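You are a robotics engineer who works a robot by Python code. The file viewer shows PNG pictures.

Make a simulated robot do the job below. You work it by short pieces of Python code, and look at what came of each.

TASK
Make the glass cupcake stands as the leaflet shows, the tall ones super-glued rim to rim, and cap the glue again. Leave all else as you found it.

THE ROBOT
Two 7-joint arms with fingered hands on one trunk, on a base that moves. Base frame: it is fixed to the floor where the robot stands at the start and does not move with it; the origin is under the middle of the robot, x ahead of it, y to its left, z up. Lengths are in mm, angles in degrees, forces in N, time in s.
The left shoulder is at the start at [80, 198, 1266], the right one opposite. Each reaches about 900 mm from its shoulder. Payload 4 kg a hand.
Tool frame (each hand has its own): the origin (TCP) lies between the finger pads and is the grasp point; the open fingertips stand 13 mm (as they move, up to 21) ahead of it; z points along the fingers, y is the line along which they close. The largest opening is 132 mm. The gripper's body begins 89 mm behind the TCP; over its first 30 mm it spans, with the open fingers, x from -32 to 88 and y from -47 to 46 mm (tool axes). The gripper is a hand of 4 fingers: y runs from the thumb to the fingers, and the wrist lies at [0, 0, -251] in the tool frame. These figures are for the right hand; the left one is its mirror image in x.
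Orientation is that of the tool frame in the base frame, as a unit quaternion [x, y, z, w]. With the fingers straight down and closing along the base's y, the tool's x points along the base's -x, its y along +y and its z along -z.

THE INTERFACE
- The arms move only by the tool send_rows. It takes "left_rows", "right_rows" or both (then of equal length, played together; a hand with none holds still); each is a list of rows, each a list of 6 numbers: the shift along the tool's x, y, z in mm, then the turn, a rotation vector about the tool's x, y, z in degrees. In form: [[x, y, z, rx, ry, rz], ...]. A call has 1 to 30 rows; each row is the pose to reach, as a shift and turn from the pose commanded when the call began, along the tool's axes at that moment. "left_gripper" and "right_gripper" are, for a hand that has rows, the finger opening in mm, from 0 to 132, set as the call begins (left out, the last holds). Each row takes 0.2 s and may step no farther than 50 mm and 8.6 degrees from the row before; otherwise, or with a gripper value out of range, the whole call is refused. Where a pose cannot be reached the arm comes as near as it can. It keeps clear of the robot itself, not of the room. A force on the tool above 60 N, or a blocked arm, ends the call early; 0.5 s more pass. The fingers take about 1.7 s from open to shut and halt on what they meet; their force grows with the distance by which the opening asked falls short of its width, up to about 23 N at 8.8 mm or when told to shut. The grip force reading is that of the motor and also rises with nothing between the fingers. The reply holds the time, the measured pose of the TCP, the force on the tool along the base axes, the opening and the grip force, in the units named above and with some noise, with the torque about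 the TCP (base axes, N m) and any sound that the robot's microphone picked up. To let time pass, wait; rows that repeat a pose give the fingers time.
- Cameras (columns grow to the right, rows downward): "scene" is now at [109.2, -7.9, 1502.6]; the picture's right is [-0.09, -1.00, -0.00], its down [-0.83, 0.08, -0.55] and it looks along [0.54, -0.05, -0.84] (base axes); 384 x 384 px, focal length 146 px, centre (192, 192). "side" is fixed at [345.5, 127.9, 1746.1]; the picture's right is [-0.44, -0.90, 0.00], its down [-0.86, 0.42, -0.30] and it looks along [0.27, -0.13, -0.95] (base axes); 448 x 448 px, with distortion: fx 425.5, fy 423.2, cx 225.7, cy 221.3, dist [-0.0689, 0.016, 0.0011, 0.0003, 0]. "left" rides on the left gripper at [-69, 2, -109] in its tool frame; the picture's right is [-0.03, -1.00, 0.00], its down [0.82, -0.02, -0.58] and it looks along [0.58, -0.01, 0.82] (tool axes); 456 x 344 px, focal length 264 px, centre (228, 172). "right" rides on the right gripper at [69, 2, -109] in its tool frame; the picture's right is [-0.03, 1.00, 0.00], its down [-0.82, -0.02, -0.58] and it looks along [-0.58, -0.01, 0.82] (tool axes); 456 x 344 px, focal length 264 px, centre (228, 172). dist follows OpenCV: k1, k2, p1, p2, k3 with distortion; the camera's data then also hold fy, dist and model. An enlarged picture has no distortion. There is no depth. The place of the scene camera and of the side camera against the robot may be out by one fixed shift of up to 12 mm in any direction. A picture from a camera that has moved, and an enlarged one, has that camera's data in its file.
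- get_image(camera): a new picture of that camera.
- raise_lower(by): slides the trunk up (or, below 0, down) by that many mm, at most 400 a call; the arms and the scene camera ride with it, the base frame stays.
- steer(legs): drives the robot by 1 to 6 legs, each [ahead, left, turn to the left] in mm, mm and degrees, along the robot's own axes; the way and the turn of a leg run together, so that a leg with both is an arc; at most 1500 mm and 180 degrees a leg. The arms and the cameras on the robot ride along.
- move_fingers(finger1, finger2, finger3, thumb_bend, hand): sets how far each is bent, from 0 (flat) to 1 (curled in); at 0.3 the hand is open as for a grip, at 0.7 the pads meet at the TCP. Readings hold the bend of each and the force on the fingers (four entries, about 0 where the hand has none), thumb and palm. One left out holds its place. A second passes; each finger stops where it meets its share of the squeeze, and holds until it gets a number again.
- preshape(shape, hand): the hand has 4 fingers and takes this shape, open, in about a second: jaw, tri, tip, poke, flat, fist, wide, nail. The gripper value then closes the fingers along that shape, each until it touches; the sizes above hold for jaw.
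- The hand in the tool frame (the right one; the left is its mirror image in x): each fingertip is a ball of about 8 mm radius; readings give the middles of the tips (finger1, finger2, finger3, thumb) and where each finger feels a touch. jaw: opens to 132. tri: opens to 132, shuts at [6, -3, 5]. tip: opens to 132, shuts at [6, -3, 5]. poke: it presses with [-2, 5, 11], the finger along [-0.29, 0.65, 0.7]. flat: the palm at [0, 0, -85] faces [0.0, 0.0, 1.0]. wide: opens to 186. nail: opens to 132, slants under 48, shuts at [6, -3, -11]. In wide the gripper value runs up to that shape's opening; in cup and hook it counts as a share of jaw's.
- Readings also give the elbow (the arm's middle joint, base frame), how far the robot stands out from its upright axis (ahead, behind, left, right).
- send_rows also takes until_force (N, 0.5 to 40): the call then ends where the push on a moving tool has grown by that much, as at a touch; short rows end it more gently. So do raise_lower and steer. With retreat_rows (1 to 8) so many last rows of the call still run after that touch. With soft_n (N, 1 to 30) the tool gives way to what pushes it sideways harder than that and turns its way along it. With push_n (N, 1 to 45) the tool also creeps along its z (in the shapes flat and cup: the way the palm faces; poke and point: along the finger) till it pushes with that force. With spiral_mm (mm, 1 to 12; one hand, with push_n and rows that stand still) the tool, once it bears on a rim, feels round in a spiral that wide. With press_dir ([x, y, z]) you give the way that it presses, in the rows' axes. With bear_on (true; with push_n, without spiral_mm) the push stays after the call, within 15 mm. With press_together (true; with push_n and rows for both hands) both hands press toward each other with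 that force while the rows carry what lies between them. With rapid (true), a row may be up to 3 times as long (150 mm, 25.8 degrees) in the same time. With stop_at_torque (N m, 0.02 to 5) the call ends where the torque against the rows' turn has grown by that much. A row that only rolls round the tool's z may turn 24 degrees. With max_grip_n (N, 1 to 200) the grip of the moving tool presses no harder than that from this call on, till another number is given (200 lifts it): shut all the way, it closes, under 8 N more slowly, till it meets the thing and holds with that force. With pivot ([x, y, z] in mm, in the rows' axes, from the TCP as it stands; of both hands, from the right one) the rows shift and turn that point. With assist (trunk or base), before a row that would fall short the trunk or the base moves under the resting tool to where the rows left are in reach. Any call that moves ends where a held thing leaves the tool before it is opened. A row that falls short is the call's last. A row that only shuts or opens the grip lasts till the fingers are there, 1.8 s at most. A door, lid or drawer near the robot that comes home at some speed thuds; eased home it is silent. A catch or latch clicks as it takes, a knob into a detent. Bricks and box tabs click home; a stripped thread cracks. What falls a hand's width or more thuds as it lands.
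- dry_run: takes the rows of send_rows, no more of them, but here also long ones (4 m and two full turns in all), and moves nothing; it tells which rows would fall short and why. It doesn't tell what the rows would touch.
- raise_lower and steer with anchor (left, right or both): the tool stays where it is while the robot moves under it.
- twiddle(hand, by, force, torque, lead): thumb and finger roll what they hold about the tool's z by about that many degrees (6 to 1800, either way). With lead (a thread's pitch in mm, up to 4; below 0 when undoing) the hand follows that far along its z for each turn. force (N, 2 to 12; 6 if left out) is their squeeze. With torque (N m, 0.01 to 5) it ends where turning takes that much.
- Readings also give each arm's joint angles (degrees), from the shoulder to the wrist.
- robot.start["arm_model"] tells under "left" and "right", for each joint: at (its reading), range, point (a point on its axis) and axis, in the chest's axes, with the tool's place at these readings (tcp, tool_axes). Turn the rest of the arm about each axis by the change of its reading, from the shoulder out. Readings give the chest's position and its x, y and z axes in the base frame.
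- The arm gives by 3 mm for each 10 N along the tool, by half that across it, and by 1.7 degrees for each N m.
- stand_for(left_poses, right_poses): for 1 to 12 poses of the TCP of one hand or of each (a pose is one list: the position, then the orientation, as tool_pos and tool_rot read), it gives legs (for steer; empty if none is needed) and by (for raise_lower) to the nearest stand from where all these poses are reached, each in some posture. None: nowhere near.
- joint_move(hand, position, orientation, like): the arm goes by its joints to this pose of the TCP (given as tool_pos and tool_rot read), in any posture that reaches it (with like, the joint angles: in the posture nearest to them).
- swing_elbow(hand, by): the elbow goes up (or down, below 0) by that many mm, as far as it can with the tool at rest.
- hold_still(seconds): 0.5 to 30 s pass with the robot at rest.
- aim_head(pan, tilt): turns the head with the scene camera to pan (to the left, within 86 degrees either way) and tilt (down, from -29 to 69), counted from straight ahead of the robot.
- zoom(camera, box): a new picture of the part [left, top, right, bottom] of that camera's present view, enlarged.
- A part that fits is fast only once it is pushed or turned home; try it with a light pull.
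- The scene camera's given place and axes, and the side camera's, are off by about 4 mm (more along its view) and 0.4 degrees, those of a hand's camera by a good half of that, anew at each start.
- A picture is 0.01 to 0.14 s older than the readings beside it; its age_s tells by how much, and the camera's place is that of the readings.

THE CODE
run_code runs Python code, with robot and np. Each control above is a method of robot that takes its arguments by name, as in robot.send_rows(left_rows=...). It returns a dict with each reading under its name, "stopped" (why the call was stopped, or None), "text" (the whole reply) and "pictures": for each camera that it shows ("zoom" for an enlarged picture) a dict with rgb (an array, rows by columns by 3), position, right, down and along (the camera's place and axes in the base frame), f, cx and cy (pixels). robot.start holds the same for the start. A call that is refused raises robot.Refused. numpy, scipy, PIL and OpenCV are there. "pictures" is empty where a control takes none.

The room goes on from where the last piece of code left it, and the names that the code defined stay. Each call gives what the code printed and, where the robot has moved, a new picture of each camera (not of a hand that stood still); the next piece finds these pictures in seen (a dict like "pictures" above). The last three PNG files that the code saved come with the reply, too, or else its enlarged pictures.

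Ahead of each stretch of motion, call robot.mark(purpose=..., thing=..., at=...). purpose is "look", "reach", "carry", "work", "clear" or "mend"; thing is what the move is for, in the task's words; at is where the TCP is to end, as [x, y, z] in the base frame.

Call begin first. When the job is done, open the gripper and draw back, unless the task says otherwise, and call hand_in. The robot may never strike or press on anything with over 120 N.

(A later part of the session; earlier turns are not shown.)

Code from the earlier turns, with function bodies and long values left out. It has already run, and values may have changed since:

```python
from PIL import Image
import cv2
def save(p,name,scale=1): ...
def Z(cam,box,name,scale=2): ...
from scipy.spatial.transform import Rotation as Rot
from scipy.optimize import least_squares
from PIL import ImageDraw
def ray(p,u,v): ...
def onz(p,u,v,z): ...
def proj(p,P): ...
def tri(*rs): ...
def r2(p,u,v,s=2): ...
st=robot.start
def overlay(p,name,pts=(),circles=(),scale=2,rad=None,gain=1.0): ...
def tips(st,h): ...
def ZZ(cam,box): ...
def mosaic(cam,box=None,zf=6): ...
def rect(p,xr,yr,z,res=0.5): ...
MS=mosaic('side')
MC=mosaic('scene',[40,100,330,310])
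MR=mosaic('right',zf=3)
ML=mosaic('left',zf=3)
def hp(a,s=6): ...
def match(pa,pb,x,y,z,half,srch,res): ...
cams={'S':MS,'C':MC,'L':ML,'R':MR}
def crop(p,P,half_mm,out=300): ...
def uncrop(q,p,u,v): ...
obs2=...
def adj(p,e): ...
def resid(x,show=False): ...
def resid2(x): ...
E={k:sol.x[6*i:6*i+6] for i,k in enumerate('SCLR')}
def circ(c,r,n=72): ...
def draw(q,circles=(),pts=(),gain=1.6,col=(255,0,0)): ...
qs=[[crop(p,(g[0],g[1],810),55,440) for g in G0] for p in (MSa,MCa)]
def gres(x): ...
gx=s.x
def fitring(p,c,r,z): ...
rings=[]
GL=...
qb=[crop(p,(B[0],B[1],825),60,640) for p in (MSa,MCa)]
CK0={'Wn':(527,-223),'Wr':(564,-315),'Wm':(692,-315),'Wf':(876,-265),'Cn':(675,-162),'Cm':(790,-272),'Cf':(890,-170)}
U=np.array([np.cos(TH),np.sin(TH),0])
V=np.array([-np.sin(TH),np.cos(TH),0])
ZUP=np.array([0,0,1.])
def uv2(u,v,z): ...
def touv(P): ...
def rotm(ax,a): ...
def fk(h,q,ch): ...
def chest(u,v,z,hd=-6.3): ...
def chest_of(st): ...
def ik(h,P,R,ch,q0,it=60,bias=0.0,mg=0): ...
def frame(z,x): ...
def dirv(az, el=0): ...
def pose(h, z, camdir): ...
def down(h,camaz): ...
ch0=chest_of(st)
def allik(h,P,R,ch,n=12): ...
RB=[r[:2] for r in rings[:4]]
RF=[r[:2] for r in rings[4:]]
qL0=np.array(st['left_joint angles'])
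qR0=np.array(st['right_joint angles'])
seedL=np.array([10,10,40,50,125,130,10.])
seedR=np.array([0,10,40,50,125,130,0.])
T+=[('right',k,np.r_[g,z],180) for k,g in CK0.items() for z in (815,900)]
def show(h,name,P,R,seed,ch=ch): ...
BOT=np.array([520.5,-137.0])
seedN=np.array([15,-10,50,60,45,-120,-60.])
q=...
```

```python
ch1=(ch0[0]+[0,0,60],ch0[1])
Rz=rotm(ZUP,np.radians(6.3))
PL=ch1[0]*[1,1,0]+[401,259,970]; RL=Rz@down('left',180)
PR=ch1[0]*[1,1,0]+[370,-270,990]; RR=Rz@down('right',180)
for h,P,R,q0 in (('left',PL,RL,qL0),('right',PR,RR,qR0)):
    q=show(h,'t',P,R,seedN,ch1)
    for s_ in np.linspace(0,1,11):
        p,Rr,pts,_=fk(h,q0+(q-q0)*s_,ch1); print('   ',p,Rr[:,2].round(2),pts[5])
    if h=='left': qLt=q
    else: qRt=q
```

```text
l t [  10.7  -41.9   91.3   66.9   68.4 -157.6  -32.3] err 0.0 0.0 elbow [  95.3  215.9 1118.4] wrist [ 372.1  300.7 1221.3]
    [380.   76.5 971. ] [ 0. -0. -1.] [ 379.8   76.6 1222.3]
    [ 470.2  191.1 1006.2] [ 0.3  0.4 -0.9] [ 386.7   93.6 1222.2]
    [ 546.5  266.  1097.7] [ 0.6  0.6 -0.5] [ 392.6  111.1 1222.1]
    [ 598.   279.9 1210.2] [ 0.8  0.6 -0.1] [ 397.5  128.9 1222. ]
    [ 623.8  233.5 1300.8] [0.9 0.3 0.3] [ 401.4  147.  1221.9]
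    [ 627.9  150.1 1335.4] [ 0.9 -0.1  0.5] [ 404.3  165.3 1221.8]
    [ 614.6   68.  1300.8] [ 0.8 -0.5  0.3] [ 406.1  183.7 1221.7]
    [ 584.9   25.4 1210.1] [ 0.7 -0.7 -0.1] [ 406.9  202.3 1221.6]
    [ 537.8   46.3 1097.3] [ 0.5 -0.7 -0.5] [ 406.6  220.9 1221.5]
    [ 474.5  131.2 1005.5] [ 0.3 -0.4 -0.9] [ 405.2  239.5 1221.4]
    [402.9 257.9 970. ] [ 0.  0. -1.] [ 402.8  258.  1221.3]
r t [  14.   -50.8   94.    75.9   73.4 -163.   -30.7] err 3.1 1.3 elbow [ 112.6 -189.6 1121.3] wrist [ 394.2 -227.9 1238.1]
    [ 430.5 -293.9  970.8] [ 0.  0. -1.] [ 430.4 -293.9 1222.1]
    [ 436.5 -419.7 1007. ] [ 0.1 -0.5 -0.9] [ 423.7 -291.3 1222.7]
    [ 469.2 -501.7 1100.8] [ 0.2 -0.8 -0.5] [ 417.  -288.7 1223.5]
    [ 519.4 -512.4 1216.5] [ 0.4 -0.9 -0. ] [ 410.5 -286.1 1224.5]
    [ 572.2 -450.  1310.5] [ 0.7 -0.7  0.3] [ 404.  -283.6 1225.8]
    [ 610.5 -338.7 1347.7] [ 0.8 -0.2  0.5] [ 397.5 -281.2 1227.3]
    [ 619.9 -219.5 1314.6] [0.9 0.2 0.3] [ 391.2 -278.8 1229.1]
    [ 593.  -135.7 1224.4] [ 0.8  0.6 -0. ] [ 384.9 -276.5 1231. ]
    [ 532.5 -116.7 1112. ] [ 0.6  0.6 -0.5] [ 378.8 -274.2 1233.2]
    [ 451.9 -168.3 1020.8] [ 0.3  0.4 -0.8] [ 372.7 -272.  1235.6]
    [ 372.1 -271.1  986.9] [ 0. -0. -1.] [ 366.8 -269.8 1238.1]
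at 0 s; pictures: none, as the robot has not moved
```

```python
S=dict(robot.start)
def upd(r,pr=True):
    global S
    S.update({k:v for k,v in r.items() if k not in('pictures',)})
    if pr: brief(r)
    return r
def cur(h): return np.array(S[h+'_tool_pos'],float),Rot.from_quat(S[h+'_tool_rot']).as_matrix()
def brief(r):
    print('t',r.get('t'),'stopped',r.get('stopped'),'| chest',r.get('chest position'))
    known={'stopped','text','t','pictures','trunk travel left (down, up)','robot x, y, heading','stands out','chest position','chest axes','head pan, tilt'}
    for h in('left','right'):
        if h+'_tool_pos' in r:
            P,R=cur(h); print(' ',h[0],P,'uv',touv(P),'z',np.round(touv(R[:,2]),3).tolist(),'F',r[h+'_contact_force'],'w',r[h+'_width'],'gf',r[h+'_gripper_force'],'q',r[h+'_joint angles'])
    std=['tool_pos','tool_rot','contact_force','wrist_torque','width','gripper_force','shape','bend','finger forces','fingertips','joint angles','elbow']
    for k in r:
        if k not in known and not any(k==h+'_'+s for h in('left','right') for s in std): print('  ',k,r[k])
def fl(P): return [round(float(x),1) for x in P]
robot.mark(purpose='reach',thing='the glasses on the tray',at=fl(uv2(602,280,970)))
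r=upd(robot.raise_lower(by=60))
tgt=uv2(222,200,0)[:2]-np.array(S['chest position'][:2]); print(tgt)
a=np.radians(1.6); leg=[tgt[0]*np.cos(a)-tgt[1]*np.sin(a),tgt[0]*np.sin(a)+tgt[1]*np.cos(a),-6.4]
r=upd(robot.steer(legs=[fl(leg)])); print(r['text'])
```

```text
t 1.3 stopped None | chest [2.2, -0.4, 1321.7]
  l [380.8  75.6 970.1] uv [370.2 116.9 970.1] z [-0.002, -0.0, -1.0] F [-0.7, -0.3, 1.4] w 132.0 gf 0.1 q [-22.0, -43.0, 91.7, 68.4, 109.2, 160.2, -138.8]
  r [ 433.4 -292.9  970.7] uv [ 462.9 -243.6  970.7] z [-0.002, -0.0, -1.0] F [0.4, 0.6, 0.8] w 131.9 gf 0.0 q [15.3, -29.3, 85.1, 62.2, 106.0, 163.7, 0.7]
[240.4 174.8]
t 7.6 stopped stopped in leg 1: the robot was blocked (the scanner: something stands in the base's way); the commanded pose is now the measured one | chest [227.7, 157.5, 1322.5]
  l [614.1 193.1 969.6] uv [589.2 259.3 969.6] z [-0.002, 0.002, -1.0] F [0.3, 0.9, 0.1] w 132.0 gf 0.0 q [-21.9, -43.1, 91.8, 68.4, 109.2, 160.2, -138.8]
  r [ 624.8 -179.4  969.8] uv [ 640.7 -109.8  969.8] z [-0.0, 0.002, -1.0] F [0.3, 0.6, -0.2] w 131.9 gf 0.1 q [15.3, -29.2, 84.9, 62.3, 106.0, 163.7, 0.7]
   stops so far 1
   stopped in leg 1 the robot was blocked (the scanner: something stands in the base's way); the commanded pose is now the measured one
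t: 7.6
left_tool_pos: [614.1, 193.1, 969.6]
left_tool_rot: [0.053, 0.999, 0.001, -0.001]
left_contact_force: [0.3, 0.9, 0.1]
left_wrist_torque: [0.0, 0.02, 0.03]
left_width: 132.0
left_gripper_force: 0.0
left_shape: jaw
left_bend: [0.3, 0.3, 0.3, 0.3]
left_finger forces: [0.0, 0.0, 0.1, 0.0, 0.1, 0.1]
left_fingertips: [[-18.3, 74.4, 5.1], [17.3, 74.0, 4.8], [17.7, -73.2, 5.1], [-17.9, -74.3, 4.2]]
left_joint angles: [-21.9, -43.1, 91.8, 68.4, 109.2, 160.2, -138.8]
left_elbow: [358.2, 329.5, 1117.3]
right_tool_pos: [624.8, -179.4, 969.8]
right_tool_rot: [0.053, 0.999, 0.001, 0.0]
right_contact_force: [0.3, 0.6, -0.2]
right_wrist_torque: [-0.01, -0.02, -0.02]
right_width: 131.9
right_gripper_force: 0.1
right_shape: jaw
right_bend: [0.3, 0.3, 0.3, 0.3]
right_finger forces: [0.0, 0.0, 0.1, 0.0, 0.1, 0.0]
right_fingertips: [[18.5, 74.8, 5.6], [-17.9, 73.9, 5.7], [-17.9, -74.2, 5.1], [17.2, -75.1, 5.2]]
right_joint angles: [15.3, -29.2, 84.9, 62.3, 106.0, 163.7, 0.7]
right_elbow: [354.5, -73.0, 1111.7]
trunk travel left (down, up): [-732.0, 108.0]
robot x, y, heading: [228.3, 160.6, -6.1]
stands out: [479.0, 275.0, 313.0, 376.0]
chest position: [227.7, 157.5, 1322.5]
chest axes: [[0.9943, -0.1064, -0.0014], [0.1064, 0.9943, 0.0004], [0.0013, -0.0006, 1.0]]
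head pan, tilt: [-5.4, 56.8]
stops so far: 1
stopped in leg 1: the robot was blocked (the scanner: something stands in the base's way); the commanded pose is now the measured one
at 8 s; pictures: scene, right, left, side
```

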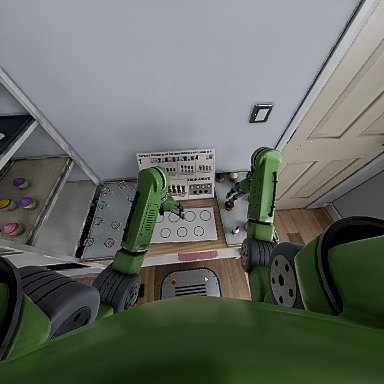

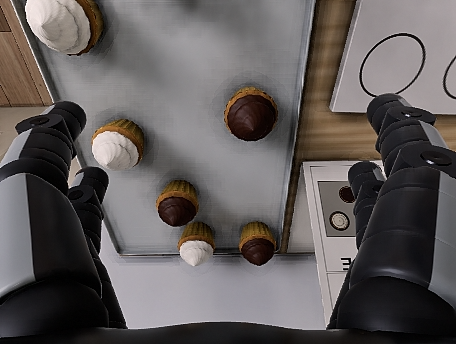

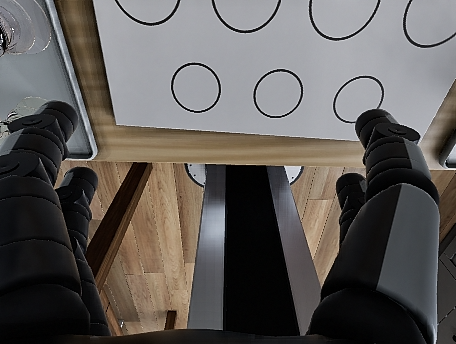

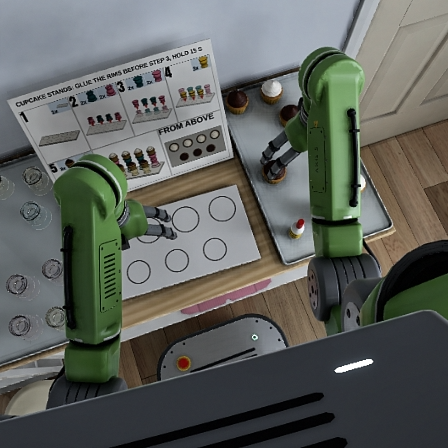

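```python
def camR(p): return Rot.from_matrix(np.stack([p['right'],p['down'],p['along']],1)).as_matrix()
EC={}
for k,nm,p in (('S','side',MS),('C','scene',MC),('L','left',ML),('R','right',MR)):
    Rc=camR(p); EC[nm]=np.r_[Rc.T@E[k][:3],Rc.T@E[k][3:]]
def fix(p,nm,ec=None):
    ec=EC[nm] if ec is None else ec
    Rc=camR(p); return adj(p,np.r_[Rc@ec[:3],Rc@ec[3:]])
def grab(nm,box=None):
    p=ZZ(nm,box) if box is not None else robot.get_image(camera=nm)['pictures'][nm]
    return p
def look(nm,P,half,raw=False):
    b=robot.get_image(camera=nm)['pictures'][nm]; H,W=b['rgb'].shape[:2]; bb=fix(b,nm)
    uv=proj(bb,P)[0]; hh=half*b['f']/np.dot(np.array(P)-bb['position'],bb['along']); hh=max(hh,H/12); hw=hh*W/H
    hw=min(hw,W/2); hh=min(hh,H/2)
    u=np.clip(uv[0],hw,W-hw); v=np.clip(uv[1],hh,H-hh)
    p=ZZ(nm,[float(u-hw),float(v-hh),float(u+hw),float(v+hh)])
    return p if raw else fix(p,nm)
V1={'left':grab('left',[114,0,400,215]),'right':grab('right',[280,0,456,133])}
for i in (4,5): print('L',i,fitring(fix(V1['left'],'left'),rings[i][:2],26,790),'raw',fitring(V1['left'],rings[i][:2],26,790),rings[i])
print('R',fitring(fix(V1['right'],'right'),rings[3][:2],31,790),'raw',fitring(V1['right'],rings[3][:2],31,790),rings[3])
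MC2=mosaic('scene',[0,60,260,290]); MC2a=fix(MC2,'scene')
for i in (2,3,4,5,6): print('C',i,fitring(MC2a,rings[i][:2],rings[i][2],790),rings[i])
Image.fromarray(draw(MC2a,[circ((*g,838),23.3,40) for g in GL.values()]+[np.array([uv2(u,721,z) for z in np.arange(700,1500,10)]) for u in (475,500,960)],gain=1.4)).save('a.png')
```

```text
L 4 [593.1 229.8  26.3] raw [592.7 230.5  26.3] [593.6 225.1  26. ]
L 5 [579.  139.8  26.4] raw [578.6 140.3  26.5] [579.9 136.4  26.2]
R [647.4  -8.3  31.3] raw [647.9 -11.5  31.3] [647.8 -10.9  31. ]
C 2 [661.   78.9  31. ] [661.6  78.2  31. ]
C 3 [647.1 -10.1  31. ] [647.8 -10.9  31. ]
C 4 [593.2 226.4  26. ] [593.6 225.1  26. ]
C 5 [579.2 137.3  26.1] [579.9 136.4  26.2]
C 6 [565.3  48.3  26.1] [565.8  47.4  26.2]
at 8 s; pictures: a.png
```

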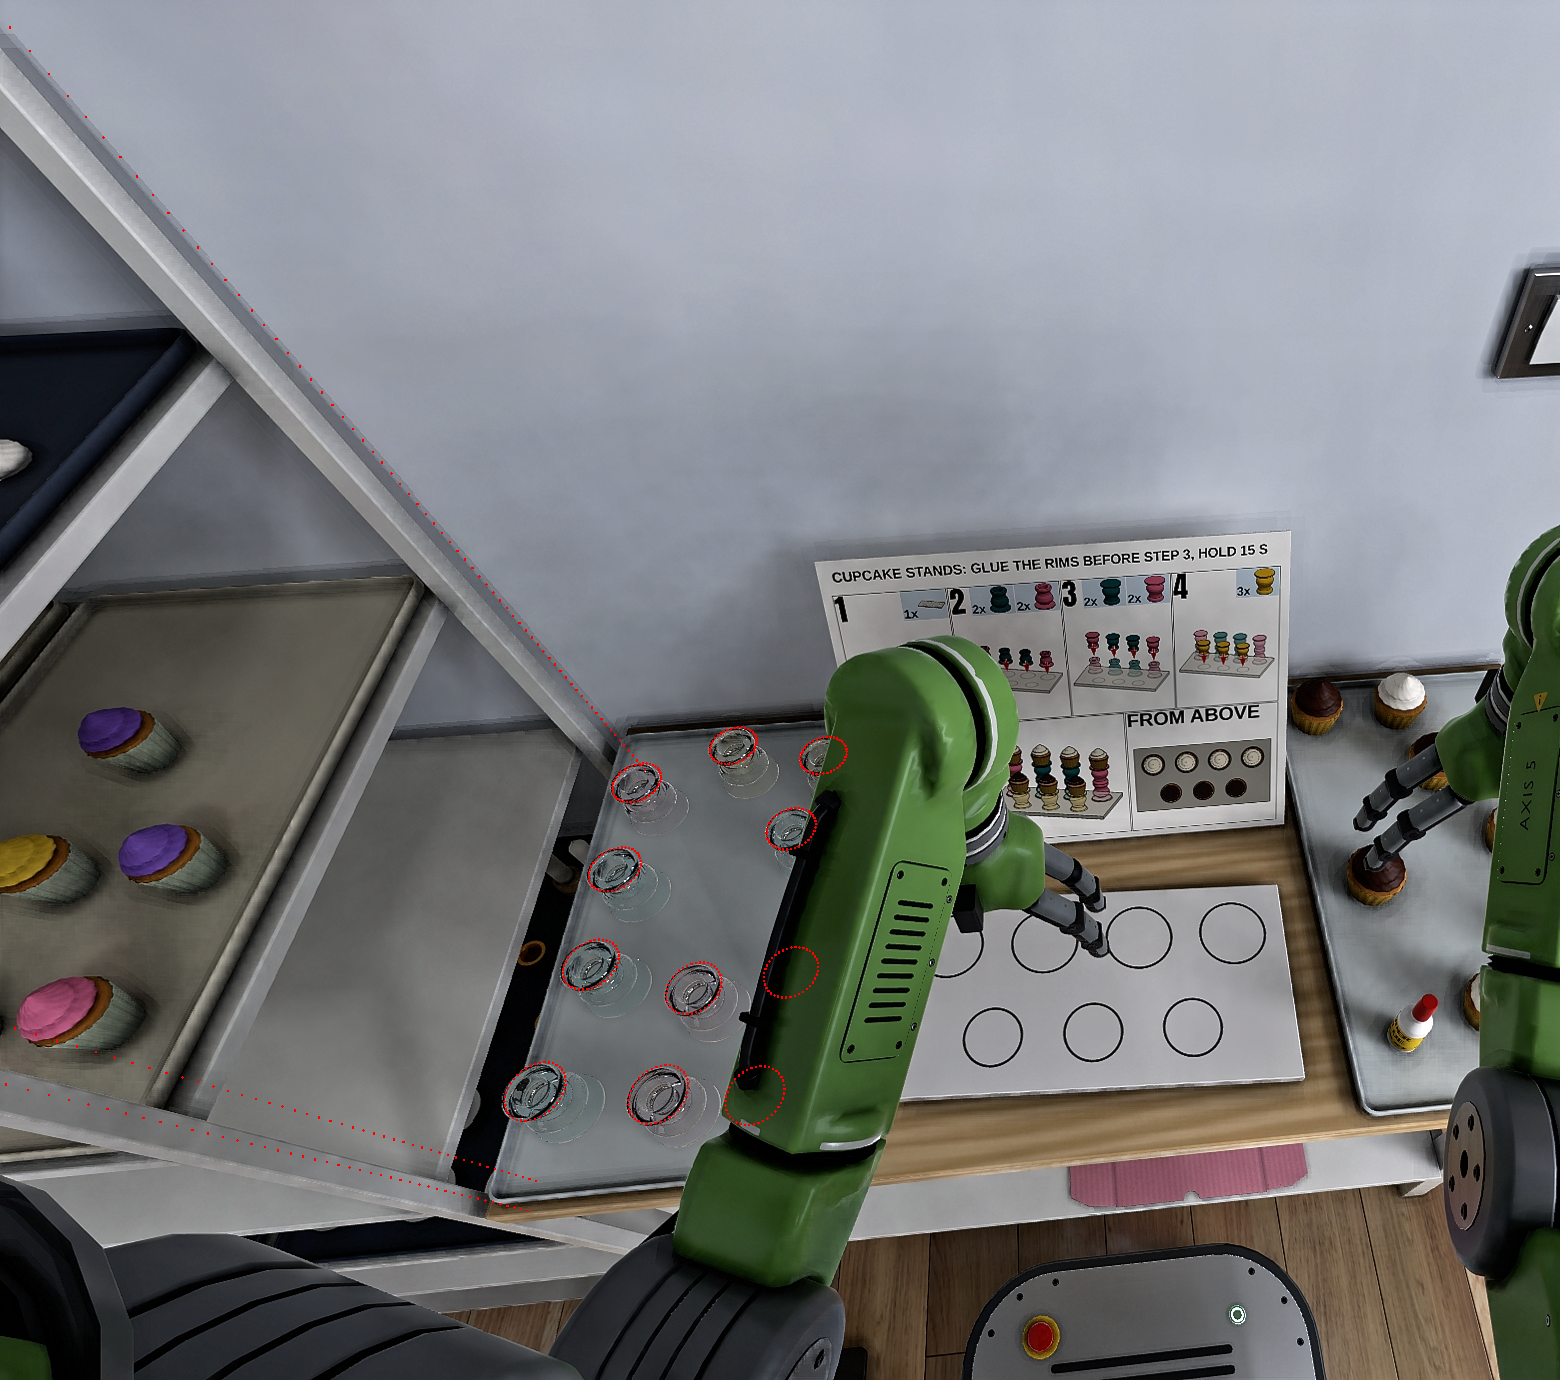

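```python
HL=mosaic('left',[0,60,456,290],zf=3); HR=mosaic('right',[0,60,456,290],zf=3)
def ballov(p,h,gain=2.2):
    im=Image.fromarray(np.clip(255*(p['rgb']/255.)**0.55,0,255).astype(np.uint8)); d=ImageDraw.Draw(im)
    for P in tips(S,h):
        w=P-p['position']; dist=np.linalg.norm(w); w/=dist; a=np.cross(w,[0,0,1.]); a/=np.linalg.norm(a); b=np.cross(w,a)
        t=np.linspace(0,6.28,50)[:,None]
        for u,v in proj(p,P+8*(a*np.cos(t)+b*np.sin(t))): d.ellipse([u-1.3,v-1.3,u+.3,v+.3],fill=(255,0,0))
        u,v=proj(p,P)[0]; d.ellipse([u-2,v-2,u+2,v+2],fill=(255,255,0))
    return np.array(im)
Image.fromarray(np.vstack([ballov(HL,'left'),ballov(HR,'right')])).save('a.png')
print(proj(HL,tips(S,'left')),proj(HR,tips(S,'right')))
```

```text
[[ 208.1  168. ]
 [ 273.3  353.1]
 [1079.2  368.5]
 [1159.   193. ]] [[1177.7  169.2]
 [1105.2  358.1]
 [ 290.5  376.4]
 [ 215.6  200.8]]
at 8 s; pictures: a.png
```

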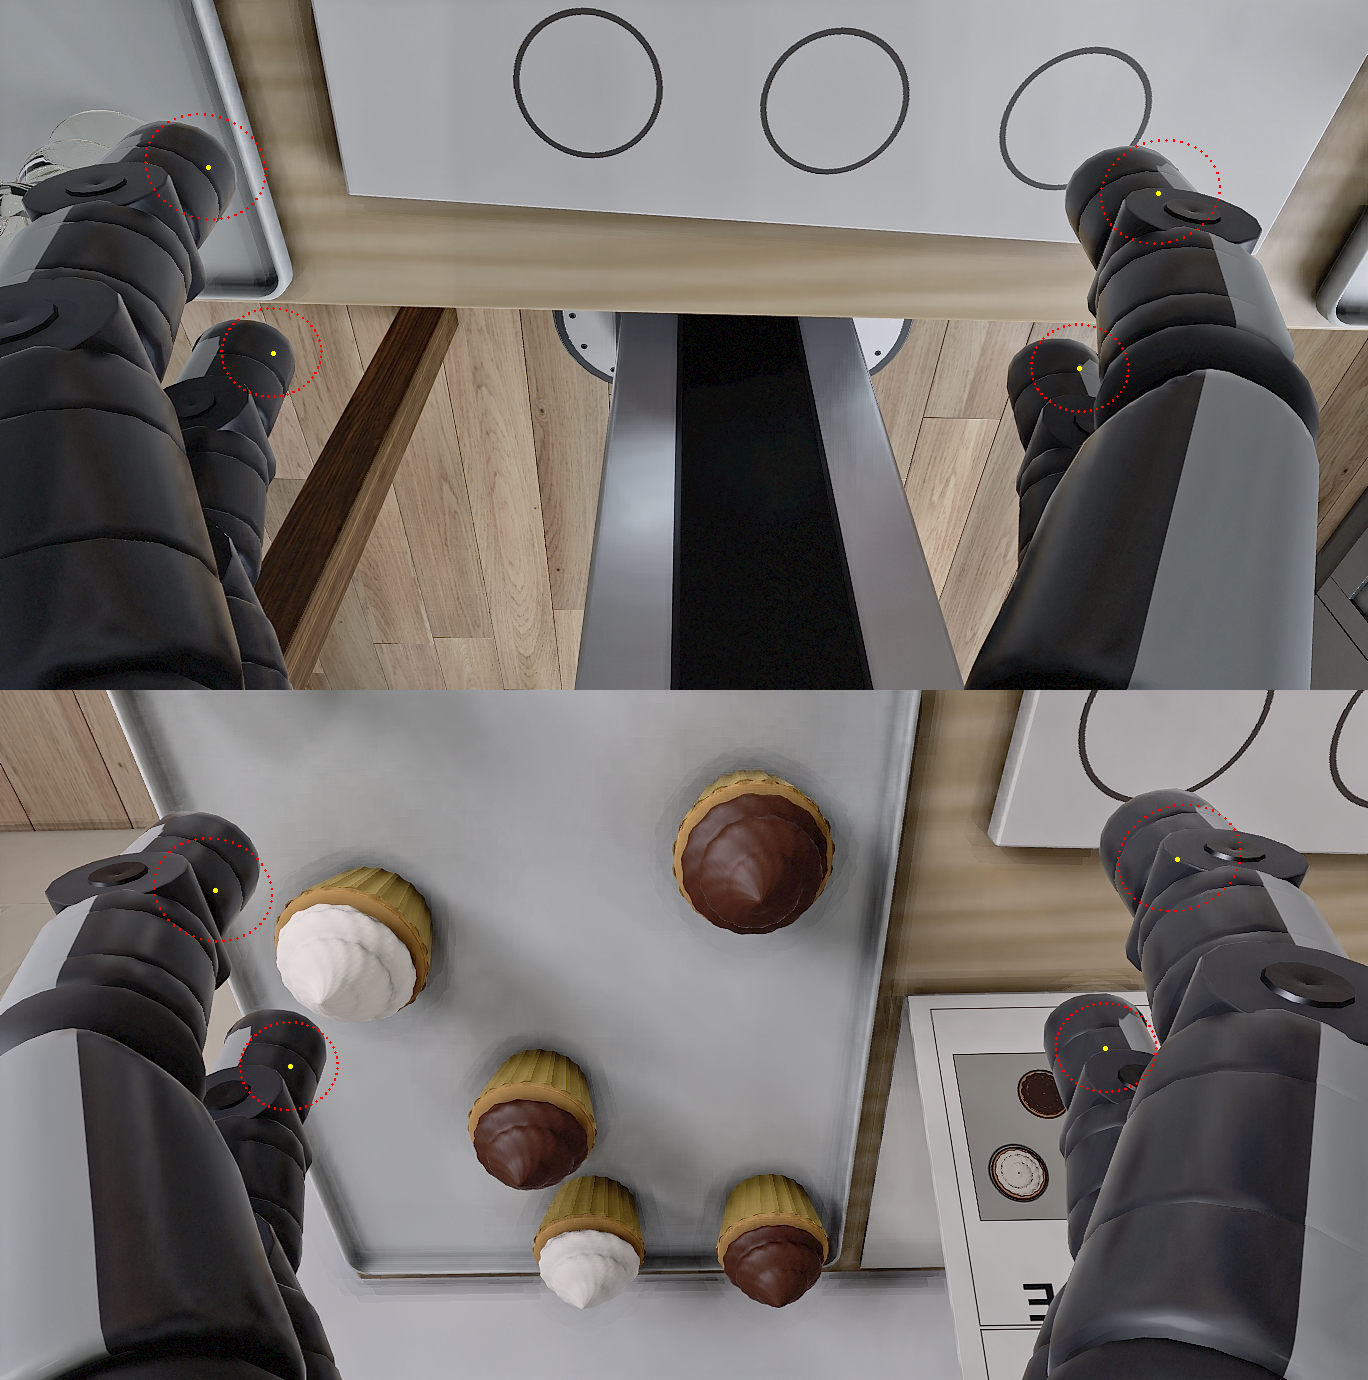

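```python
ST2=dict(S)
# observations: lists of (camera name, picture, uv)
nm_of={'S':'side','C':'scene','L':'left','R':'right'}
OB=[([(nm_of[k],cams[k],uv) for k,uv in d.items()],fl_) for d,fl_ in obs2]
def ringobs(nm,p,i,z=790):
    c=fitring(fix(p,nm),rings[i][:2],rings[i][2],z); return (nm,p,proj(fix(p,nm),[c[0],c[1],z])[0])
for i in range(7):
    o=[ringobs('side',MS,i)]
    if i in(3,6): o.append(ringobs('scene',MC,i))
    if i>=2: o.append(ringobs('scene',MC2,i))
    if i in(4,5): o.append(ringobs('left',HL,i))
    if i==3: o.append(ringobs('right',V1['right'],i))
    if len(o)>1: OB+=[(o,False)]*2
OB+=[([('right',HR,np.array([319,1012-690.])),('right',MR,obs2[-1][0]['R']),('side',MS,obs2[-1][0]['S']),('scene',MC,obs2[-1][0]['C'])],False)]*2
TIPOB={'left':(HL,[((-18,1),[(234,175),(172,122)]),((18,1),[(295,362),(243,320)]),((-18,-1),[(1066,195),(1125,146)]),((18,-1),[(1007,378),(1055,338)])]),
       'right':(HR,[((18,-1),[(257,170),(198,122)]),((-18,-1),[(326,358),(277,319)]),((18,1),[(1100,152),(1163,99)]),((-18,1),[(1044,335),(1095,304)])])}
NM=['side','scene','left','right']
def res3(x,show=False):
    ec={n:x[6*i:6*i+6] for i,n in enumerate(NM)}; cache={}
    def F(n,p):
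        if id(p) not in cache: cache[id(p)]=fix(p,n,ec[n])
        return cache[id(p)]
    out=[]
    for o,fl_ in OB:
        rs=[ray(F(n,p),*uv) for n,p,uv in o]
        P=np.mean([a+d*(0-a[2])/d[2] for a,d in rs],0) if fl_ else tri(*rs)[0]
        for n,p,uv in o:
            q=F(n,p); out+=list((proj(q,P)[0]-uv)/q['f']*np.dot(P-q['position'],q['along'])/(1.5 if fl_ else 0.5))
        if show and len(o)>2: print(P,np.round(np.array(out[-2*len(o):])*0.5,1))
    for h,(p,L) in TIPOB.items():
        P0=np.array(ST2[h+'_tool_pos']); R0=Rot.from_quat(ST2[h+'_tool_rot']).as_matrix()
        for (tx,sy),uvs in L:
            C=P0+R0@np.array([tx,sy*(74+x[24]),5+x[25]])
            for uv in uvs:
                a,d=ray(F(h,p),*uv); out.append((np.linalg.norm(np.cross(C-a,d))-x[26])/0.4)
    if show: print('tips',np.round(np.array(out[-16:])*0.4,1))
    out+=list(x[0:3]/8)+list(x[3:6]/0.3)+list(x[6:9]/8)+list(x[9:12]/0.3)
    for i in (2,3): out+=list(x[6*i:6*i+3]/2.5)+list(x[6*i+3:6*i+6]/0.2)
    out+=[x[24]/2,x[25]/2,(x[26]-8)/1]
    return np.array(out)
sol3=least_squares(res3,np.r_[np.concatenate([EC[n] for n in NM]),0,0,8],loss='soft_l1')
print(np.round(sol3.x[:24].reshape(4,6),2).tolist(),sol3.x[24:]); rr=res3(sol3.x,True)
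for i,n in enumerate(NM): EC[n]=sol3.x[6*i:6*i+6]
MSa=fix(MS,'side'); MCa=fix(MC,'scene'); MC2a=fix(MC2,'scene')
```

```text
[[3.81, -1.19, 7.86, 0.13, -0.22, -0.0], [3.48, 1.92, -11.79, 0.13, 0.19, 0.11], [5.74, -0.82, 0.74, 0.37, -0.14, -0.16], [2.74, 2.13, 0.78, -0.15, 0.02, -0.21]] [-0.1 -1.6  9. ]
[ 529.7 -222.8  848.9] [ 0.3  0.2 -0.3 -0.3 -0.2 -0.1]
[ 529.7 -222.8  848.9] [ 0.3  0.2 -0.3 -0.3 -0.2 -0.1]
[ 567.5 -315.5  848.2] [-0.3 -0.3  0.3  1.1  0.   0.8]
[ 567.5 -315.5  848.2] [-0.3 -0.3  0.3  1.1  0.   0.8]
[ 695.  -315.4  848.9] [-0.2 -0.   0.3  0.2  0.1  0.1]
[ 695.  -315.4  848.9] [-0.2 -0.   0.3  0.2  0.1  0.1]
[649.7 -10.6 793.3] [ 0.1  0.3 -0.1 -0.2  0.  -0.1 -0.1 -0. ]
[649.7 -10.6 793.3] [ 0.1  0.3 -0.1 -0.2  0.  -0.1 -0.1 -0. ]
[595.4 224.8 792.7] [-0.2  0.2  0.  -0.1  0.2 -0. ]
[595.4 224.8 792.7] [-0.2  0.2  0.  -0.1  0.2 -0. ]
[581.8 136.  792.8] [ 0.1  0.2  0.1 -0.2 -0.1 -0. ]
[581.8 136.  792.8] [ 0.1  0.2  0.1 -0.2 -0.1 -0. ]
[568.   47.3 792.7] [-0.   0.1 -0.   0.   0.1 -0.1]
[568.   47.3 792.7] [-0.   0.1 -0.   0.   0.1 -0.1]
[ 695.6 -315.8  849.1] [ 0.8 -1.8 -0.3  0.7 -0.1 -0.8  0.5 -0.5]
[ 695.6 -315.8  849.1] [ 0.8 -1.8 -0.3  0.7 -0.1 -0.8  0.5 -0.5]
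tips [-0.2  0.2  0.  -0.1 -0.   0.1 -0.1 -0.1 -0.1  0.1  0.3 -0.2 -0.1  0.4  0.2 -0.1]
at 8 s; pictures: none, as the robot has not moved
```

```python
def recam(q,p): 
    q=dict(q); q.update({k:p[k] for k in('position','right','down','along')}); return q
qs=[[recam(c,p) for c in row] for row,p in zip(qs,(MSa,MCa))]
s=least_squares(gres,gx); gx2=s.x; print(gx2,np.std(s.fun))
ZB=792.8
rings=[fitring(MSa,r[:2]+[2,0],r[2],ZB) for r in rings]; RB=[r[:2] for r in rings[:4]]; RF=[r[:2] for r in rings[4:]]; print(np.array(rings))
qb=[recam(c,p) for c,p in zip(qb,(MSa,MCa))]
CAPTOP,e=tri(ray(qb[0],361,240),ray(qb[1],979-640,166)); print('cap top',CAPTOP,e); BOT=CAPTOP[:2].copy()
MCold=adj(MC,E['C']); ZRIM=gx2[8]
for k in GL: GL[k]=onz(MCa,*proj(MCold,[*GL[k],838])[0],ZRIM)[:2]
print(GL)
tiles=[]
for p in (MCa,MC2a,MSa):
    tiles.append(np.hstack([draw(crop(p,(*g,ZRIM-10),45,140),[circ((*g,ZRIM),23.3,24),circ((*g,gx2[6]),28.7,24)]) for g in GL.values()]))
Image.fromarray(np.vstack(tiles)).save('a.png')
prof=[(784,14.2),(828,14.5),(844,7),(850.5,7.5),(CAPTOP[2],6.5)]
Image.fromarray(np.hstack([draw(c,[circ((*BOT,z),r,40) for z,r in prof],gain=1.3,col=(0,0,255)) for c in qb+[crop(MC2a,(*BOT,825),60,640)]])).save('b.png')
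```

```text
[569.7 414.5 671.6 387.9 822.5 390.7 783.2  28.9 838.7  23.6 800.7  24.   11. ] 0.7392930065793768
[[691.  255.3  30.9]
 [677.4 166.8  31. ]
 [663.7  78.1  31. ]
 [650.2 -10.8  31. ]
 [595.5 224.6  26. ]
 [581.9 136.   26.2]
 [568.1  47.3  26.1]]
cap top [ 522.6 -136.9  878.2] [0.0, 0.0]
{'Pfar': array([909. , 543.2]), 'Y1': array([936.9, 450.9]), 'Y2': array([905.6, 359.7]), 'Tr': array([822.6, 390.4]), 'Tl1': array([810.5, 552.1]), 'Tl2': array([715.1, 560.6]), 'Pm': array([674.3, 470.1]), 'Pr': array([672.1, 387.7]), 'Tf': array([609.3, 589.5]), 'Pf': array([586.6, 491.1]), 'Yf': array([569.8, 414.2])}
at 8 s; pictures: a.png, b.png
```

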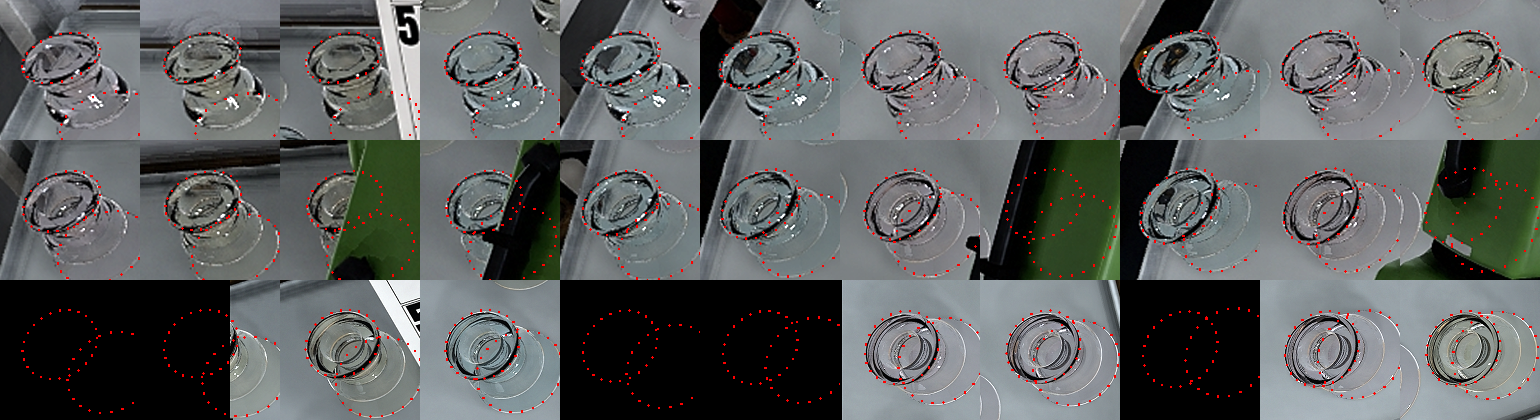

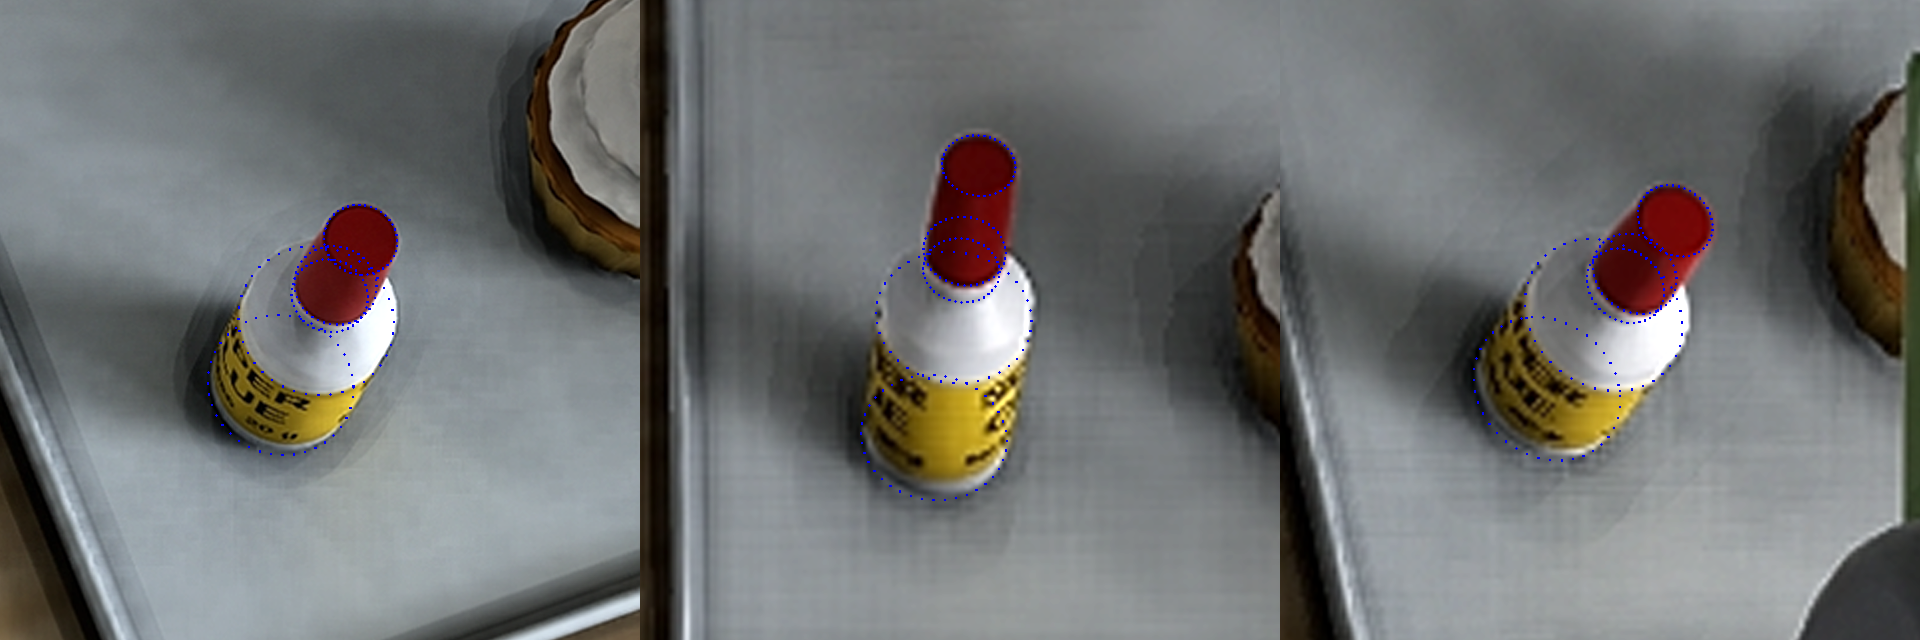

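```python
ZT=782.5; GH=60.0
OBJ={k:[g[0],g[1],ZT,ZT+GH,24.5] for k,g in GL.items()}
CK={k:np.array(c,float)+[2.8,0] for k,c in CK0.items()}
OBJ.update({k:[c[0],c[1],ZT,850,29] for k,c in CK.items()}); OBJ['bottle']=[*BOT,ZT,878,14.5]
def path(P0,R0,wps,vmax=42,wmax=8.2,W=2.0,n=None):
    Ps=[np.array(P0,float)];Qs=[Rot.from_matrix(R0)];ts=[0.]
    for w in wps:
        P=np.array(w[0],float); Q=Rot.from_matrix(w[1]) if w[1] is not None else Qs[-1]; v=w[2] if len(w)>2 else vmax
        dt=max(np.linalg.norm(P-Ps[-1])/v,np.degrees((Q*Qs[-1].inv()).magnitude())/wmax,1e-3)
        Ps.append(P);Qs.append(Q);ts.append(ts[-1]+dt)
    from scipy.spatial.transform import Slerp
    Tt=ts[-1]+W; N=int(np.ceil(Tt-0.15)) if n is None else n
    N=max(N,1); sl=Slerp(ts,Rot.concatenate(Qs)); Ps=np.array(Ps); out=[]
    for i in range(1,N+1):
        tt=np.clip(i*Tt/N-np.linspace(0,W,21),0,ts[-1])
        P=np.array([np.interp(tt,ts,Ps[:,k]).mean() for k in range(3)]); out.append((P,sl(tt).mean().as_matrix()))
    return out
def torows(P0,R0,ps): return [[round(float(x),2) for x in np.r_[R0.T@(P-P0),np.degrees(Rot.from_matrix(R0.T@R).as_rotvec())]] for P,R in ps]
def spheres(h,w):
    yt=w/2+8; sx=1 if h=='right' else -1; out=[]
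    for a in(-18,18):
        for b in(-1,1):
            out+=[(a,b*yt,11,9),(a,b*(yt*0.8+14),-12,10),(a,b*(yt*0.55+24),-35,11),(a,b*(yt*0.25+28),-62,12),(a,b*33,-92,14)]
    out+=[(0,14,-112,33),(0,-14,-112,33),(0,0,-140,40),(0,0,-180,42),(0,0,-215,48),(0,0,-251,60),(sx*72,0,-106,19)]
    return np.array(out,float)
lfA=np.array([770,-13,781.]); lfe1=np.array([0,1,0.]); lfe2=np.array([150,0,261.]); lfL=np.linalg.norm(lfe2); lfe2/=lfL
def envdist(C,r,skip=()):
    c=np.stack([C@U,C@V,C[:,2]],1); D={}
    def box(lo,hi):
        d=np.maximum(np.array(lo)-c,c-np.array(hi)); return np.linalg.norm(np.maximum(d,0),axis=1)+np.minimum(d.max(1),0)-r
    D['table']=box([457,-302,740],[970,702,ZT]); D['board']=box([503,14,740],[700,378,ZB])
    D['lips']=np.minimum.reduce([box([466,v0,740],[471,v1,792]) for v0,v1 in((-300,-28),(418,700))]+[box([466,v0-2,740],[960,v0+2,792]) for v0 in(-30,420)])
    D['shelf']=box([455,718,0],[980,1500,1800]); D['wall']=972-c[:,0]-r
    d=c-lfA; a=np.clip(d@lfe1,0,421); b=np.clip(d@lfe2,0,lfL); D['leaflet']=np.linalg.norm(d-a[:,None]*lfe1-b[:,None]*lfe2,axis=1)-r
    for k,o in OBJ.items():
        if k in skip: continue
        dr=np.hypot(C[:,0]-o[0],C[:,1]-o[1])-o[4]; dz=np.maximum(o[2]-C[:,2],C[:,2]-o[3])
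        D[k]=np.hypot(np.maximum(dr,0),np.maximum(dz,0))+np.minimum(np.maximum(dr,dz),0)-r
    return {k:v for k,v in D.items() if k not in skip}
def check(h,ps,w,held=None,skip=(),other=None,q0=None,lim=25,ch=None):
    sp=spheres(h,w)
    if held is not None: sp=np.vstack([sp,held])
    best={}; q=np.array(S[h+'_joint angles'] if q0 is None else q0,float); ch=ch or chest_of(S); worst=(0,0,0)
    for i,(P,R) in enumerate(ps):
        q,e,a=ik(h,P,R,ch,q,25,bias=2,mg=0.5)
        if e+3*a>worst[0]+3*worst[1]: worst=(round(e,1),round(a,1),i)
        pts=fk(h,q,ch)[2]; arm=np.array([pts[3]]+[pts[4]+(pts[5]-pts[4])*t for t in(0,.33,.66)])
        C=np.vstack([P+sp[:,:3]@R.T,arm]); r=np.r_[sp[:,3],70,52,48,48]
        D=envdist(C,r,skip)
        if other is not None:
            oh,ow,op=other; Po,Ro=op[min(i,len(op)-1)]; so=spheres(oh,ow); Co=Po+so[:,:3]@Ro.T
            D['otherhand']=(np.linalg.norm(C[:,None]-Co[None],axis=2)-so[:,3]).min(1)-r
        for k,d in D.items():
            if k not in best or d.min()<best[k][0]: best[k]=(round(float(d.min()),1),i,int(d.argmin()))
    print(' check',h,len(ps),'rows; ik',worst,'q',q,{k:v for k,v in best.items() if v[0]<lim})
    return q
def plan(h,wps,**k): return path(*cur(h),wps,**k)
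def send(L=None,R=None,lg=None,rg=None,pr=True,**kw):
    a={}
    if L is not None and R is not None:
        n=max(len(L),len(R)); L=L+[L[-1]]*(n-len(L)); R=R+[R[-1]]*(n-len(R))
    if L is not None: a['left_rows']=torows(*cur('left'),L)
    if R is not None: a['right_rows']=torows(*cur('right'),R)
    if lg is not None: a['left_gripper']=lg
    if rg is not None: a['right_gripper']=rg
    return upd(robot.send_rows(**a,**kw),pr)
def dry(L=None,R=None):
    a={}
    if L is not None and R is not None:
        n=max(len(L),len(R)); L=L+[L[-1]]*(n-len(L)); R=R+[R[-1]]*(n-len(R))
    if L is not None: a['left_rows']=torows(*cur('left'),L)
    if R is not None: a['right_rows']=torows(*cur('right'),R)
    t=robot.dry_run(**a)['text']; print(' dry:',t); return t
def p3(xy,z): return np.array([xy[0],xy[1],z],float)
P0,R0=cur('left'); H=p3(GL['Pr'],895)
ps=plan('left',[((P0+H)/2+[0,0,10],down('left',90)),(H,down('left',180))])
check('left',ps,80); t=dry(L=ps)
```

```text
check left 24 rows; ik (np.float64(0.0), np.float64(0.0), 23) q [ 13.  -21.   52.8  84.8 110.8 158.5   7.6] {}
 dry: every row is in reach
left fingertips at the last pose, as now bent (base frame): [[644.0, 317.0, 891.0], [680.0, 313.0, 891.0], [696.0, 460.0, 891.0], [661.0, 464.0, 891.0]]
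at 8 s; pictures: scene, side
```

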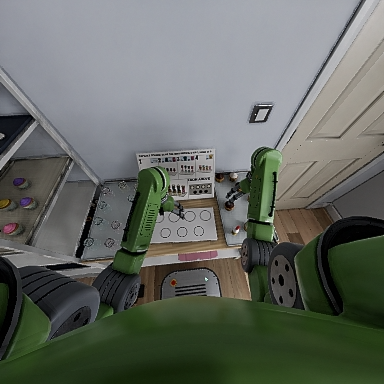

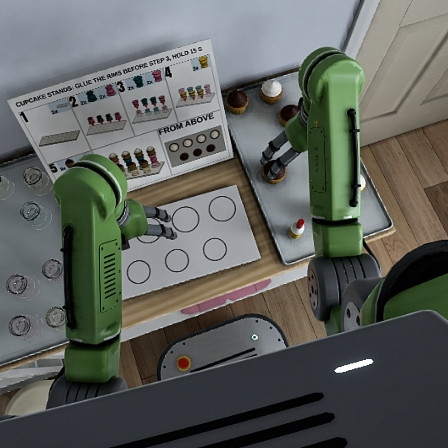

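```python
robot.mark(purpose='reach',thing='pink glass',at=fl(p3(GL['Pr'],843)))
H=p3(GL['Pr'],880)
ps=plan('left',[((P0+H)/2+[0,0,15],down('left',90)),(H,down('left',180))])
r=send(L=ps,lg=54); print(S['left_fingertips'],S['left_bend'])
def glassov(g,z0=None): 
    z0=ZT if z0 is None else z0
    return [circ((*g,z0+56.2),23.3,40),circ((*g,z0+0.7),28.7,40),circ((*g,z0+60),11,20)]
a=look('left',p3(GL['Pr'],830),55); b=look('scene',p3(GL['Pr'],900),90); c=look('side',p3(GL['Pr'],900),90)
def show3(ims,name='a.png',hgt=620):
    Image.fromarray(np.hstack([cv2.resize(i,(int(i.shape[1]*hgt/i.shape[0]),hgt),interpolation=cv2.INTER_CUBIC) for i in ims])).save(name)
def up(p,s=2):
    q=dict(p); q['rgb']=cv2.resize(p['rgb'],None,fx=s,fy=s,interpolation=cv2.INTER_CUBIC); q['f']=p['f']*s;q['cx']=p['cx']*s;q['cy']=p['cy']*s; return q
show3([draw(up(x),glassov(GL['Pr']),tips(S,'left'),gain=1.3) for x in (a,b,c)])
```

```text
t 13.2 stopped None | chest [228.1, 157.1, 1325.4]
  l [670.5 387.3 880.6] uv [624.  458.5 880.6] z [-0.0, 0.002, -1.0] F [-0.1, 0.6, -0.9] w 53.1 gf 0.1 q [13.1, -12.8, 34.8, 96.4, 105.0, 164.6, 1.6]
  r [ 624.9 -179.   969.9] uv [ 640.8 -109.3  969.9] z [0.0, 0.0, -1.0] F [0.7, -0.3, 0.0] w 131.9 gf 0.1 q [15.3, -29.0, 83.8, 63.1, 106.4, 163.3, 1.1]
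   left joints allow a turn about the tool's z of [170.0, -170.0]
   stops so far 1
[[-17.3, 34.9, 5.9], [18.1, 35.2, 6.0], [17.9, -35.0, 5.5], [-18.0, -35.1, 5.0]] [0.54, 0.54, 0.54, 0.54]
at 13 s; pictures: scene, left, side
```

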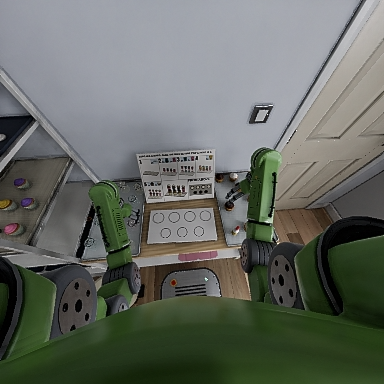

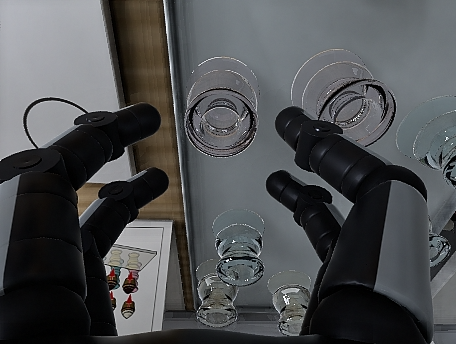

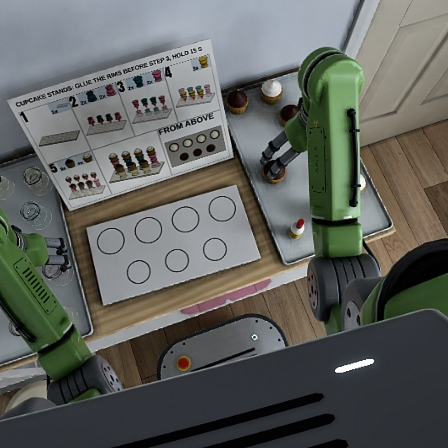

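```python
def show3(ims,name='a.png',hgt=620):
    tot=sum(i.shape[1]/i.shape[0] for i in ims); hgt=int(min(hgt,1800/tot))
    Image.fromarray(np.hstack([cv2.resize(i,(int(i.shape[1]*hgt/i.shape[0]),hgt),interpolation=cv2.INTER_CUBIC) for i in ims])).save(name)
show3([draw(up(x),glassov(GL['Pr']),tips(S,'left'),gain=1.3) for x in (a,b,c)])
```

```text
at 13 s; pictures: a.png
```

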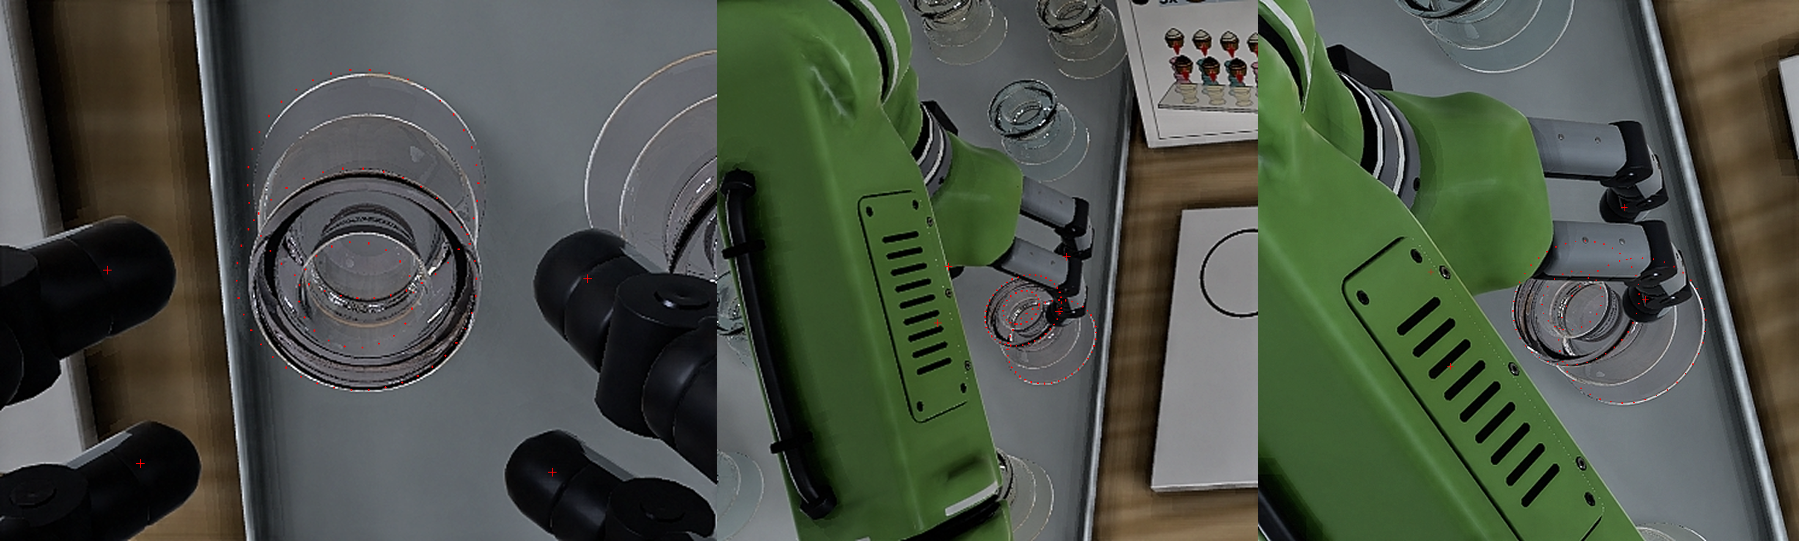

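```python
pl=fix(seen['left'],'left'); P0,R0=cur('left')
for uv in [(93,118),(20,163),(323,128)]:
    o,d=ray(pl,*uv); o=R0.T@(o-P0); d=R0.T@d; print('pin',o+d*(-27-o[0])/d[0])
def spheres(h,w):
    yt=w/2+8; sx=1 if h=='right' else -1; out=[]
    k1=np.interp(yt,[8,35,74],[30,50,76]); k2=np.interp(yt,[8,35,74],[48,58,66])
    for a in(-18,18):
        for b in(-1,1):
            out+=[(a,b*yt,5,9),(a,b*k1,-12,11),(a,b*k2,-40,12),(a,b*(k2+30)/2,-65,12),(a,b*30,-92,14)]
    out+=[(0,14,-112,33),(0,-14,-112,33),(0,0,-140,40),(0,0,-180,42),(0,0,-215,48),(0,0,-251,60),(sx*72,0,-106,19)]
    return np.array(out,float)
ZG=833.5
ps=plan('left',[(p3(GL['Pr'],ZG),down('left',180),16)]); check('left',ps,54)
r=send(L=ps)
def grip(h,w,n=None,rows=1,pr=True):
    kw={h+'_rows':[[0]*6]*rows,h+'_gripper':w}
    if n is not None: kw['max_grip_n']=n
    r=upd(robot.send_rows(**kw),pr); print('   tips',S[h+'_fingertips'],'ff',S[h+'_finger forces']); return r
r=grip('left',0,12)
```

```text
pin [-27.   44.6 -15.6]
pin [-27.   51.7 -46.5]
pin [-27.  -40.  -19.9]
 check left 5 rows; ik (np.float64(0.0), np.float64(0.0), 4) q [ 13.1  -7.7  21.1  98.7 121.  146.5  17.8] {'Pm': (-1.0, 4, 1), 'Pr': (5.6, 2, 10)}
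t 14.7 stopped None | chest [228.2, 158.1, 1326.7]
  l [672.8 388.5 834.9] uv [626.1 460.  834.9] z [-0.0, 0.002, -1.0] F [1.2, 0.1, 0.3] w 53.1 gf 0.1 q [13.1, -7.5, 20.2, 99.4, 121.1, 146.3, 17.8]
  r [ 624.7 -179.   969.9] uv [ 640.6 -109.4  969.9] z [0.0, 0.0, -1.0] F [0.6, -0.3, 0.3] w 131.9 gf 0.1 q [15.3, -28.8, 83.2, 63.5, 106.6, 163.1, 1.3]
   left joints allow a turn about the tool's z of [200.0, -160.0]
   stops so far 1
t 16.4 stopped None | chest [228.5, 157.8, 1326.7]
  l [670.9 386.4 833.3] uv [624.4 457.7 833.3] z [-0.002, -0.006, -1.0] F [0.6, -0.2, 0.5] w 23.5 gf 0.1 q [13.4, -7.5, 20.3, 99.3, 121.4, 146.6, 17.4]
  r [ 625.  -179.3  969.8] uv [ 640.9 -109.6  969.8] z [0.0, 0.0, -1.0] F [-0.3, -0.5, 0.1] w 131.9 gf 0.1 q [15.3, -28.8, 83.2, 63.5, 106.6, 163.1, 1.3]
   left_mean force [-0.14, 0.22, 0.22]
   left_touch [[-14.8, 12.6, 1.2], [13.5, 12.3, 11.8], [15.0, -13.7, 6.9], [-13.5, -19.8, -2.0]]
   right_mean force [-0.2, 0.16, 0.1]
   left joints allow a turn about the tool's z of [200.0, -160.0]
   stops so far 1
   tips [[-18.7, 18.3, 5.3], [17.3, 14.8, 5.7], [17.6, -18.8, 5.6], [-17.8, -21.3, 5.0]] ff [0.5, 2.6, 1.0, 0.0, 0.8, 0.0]
at 16 s; pictures: scene, left, side
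```

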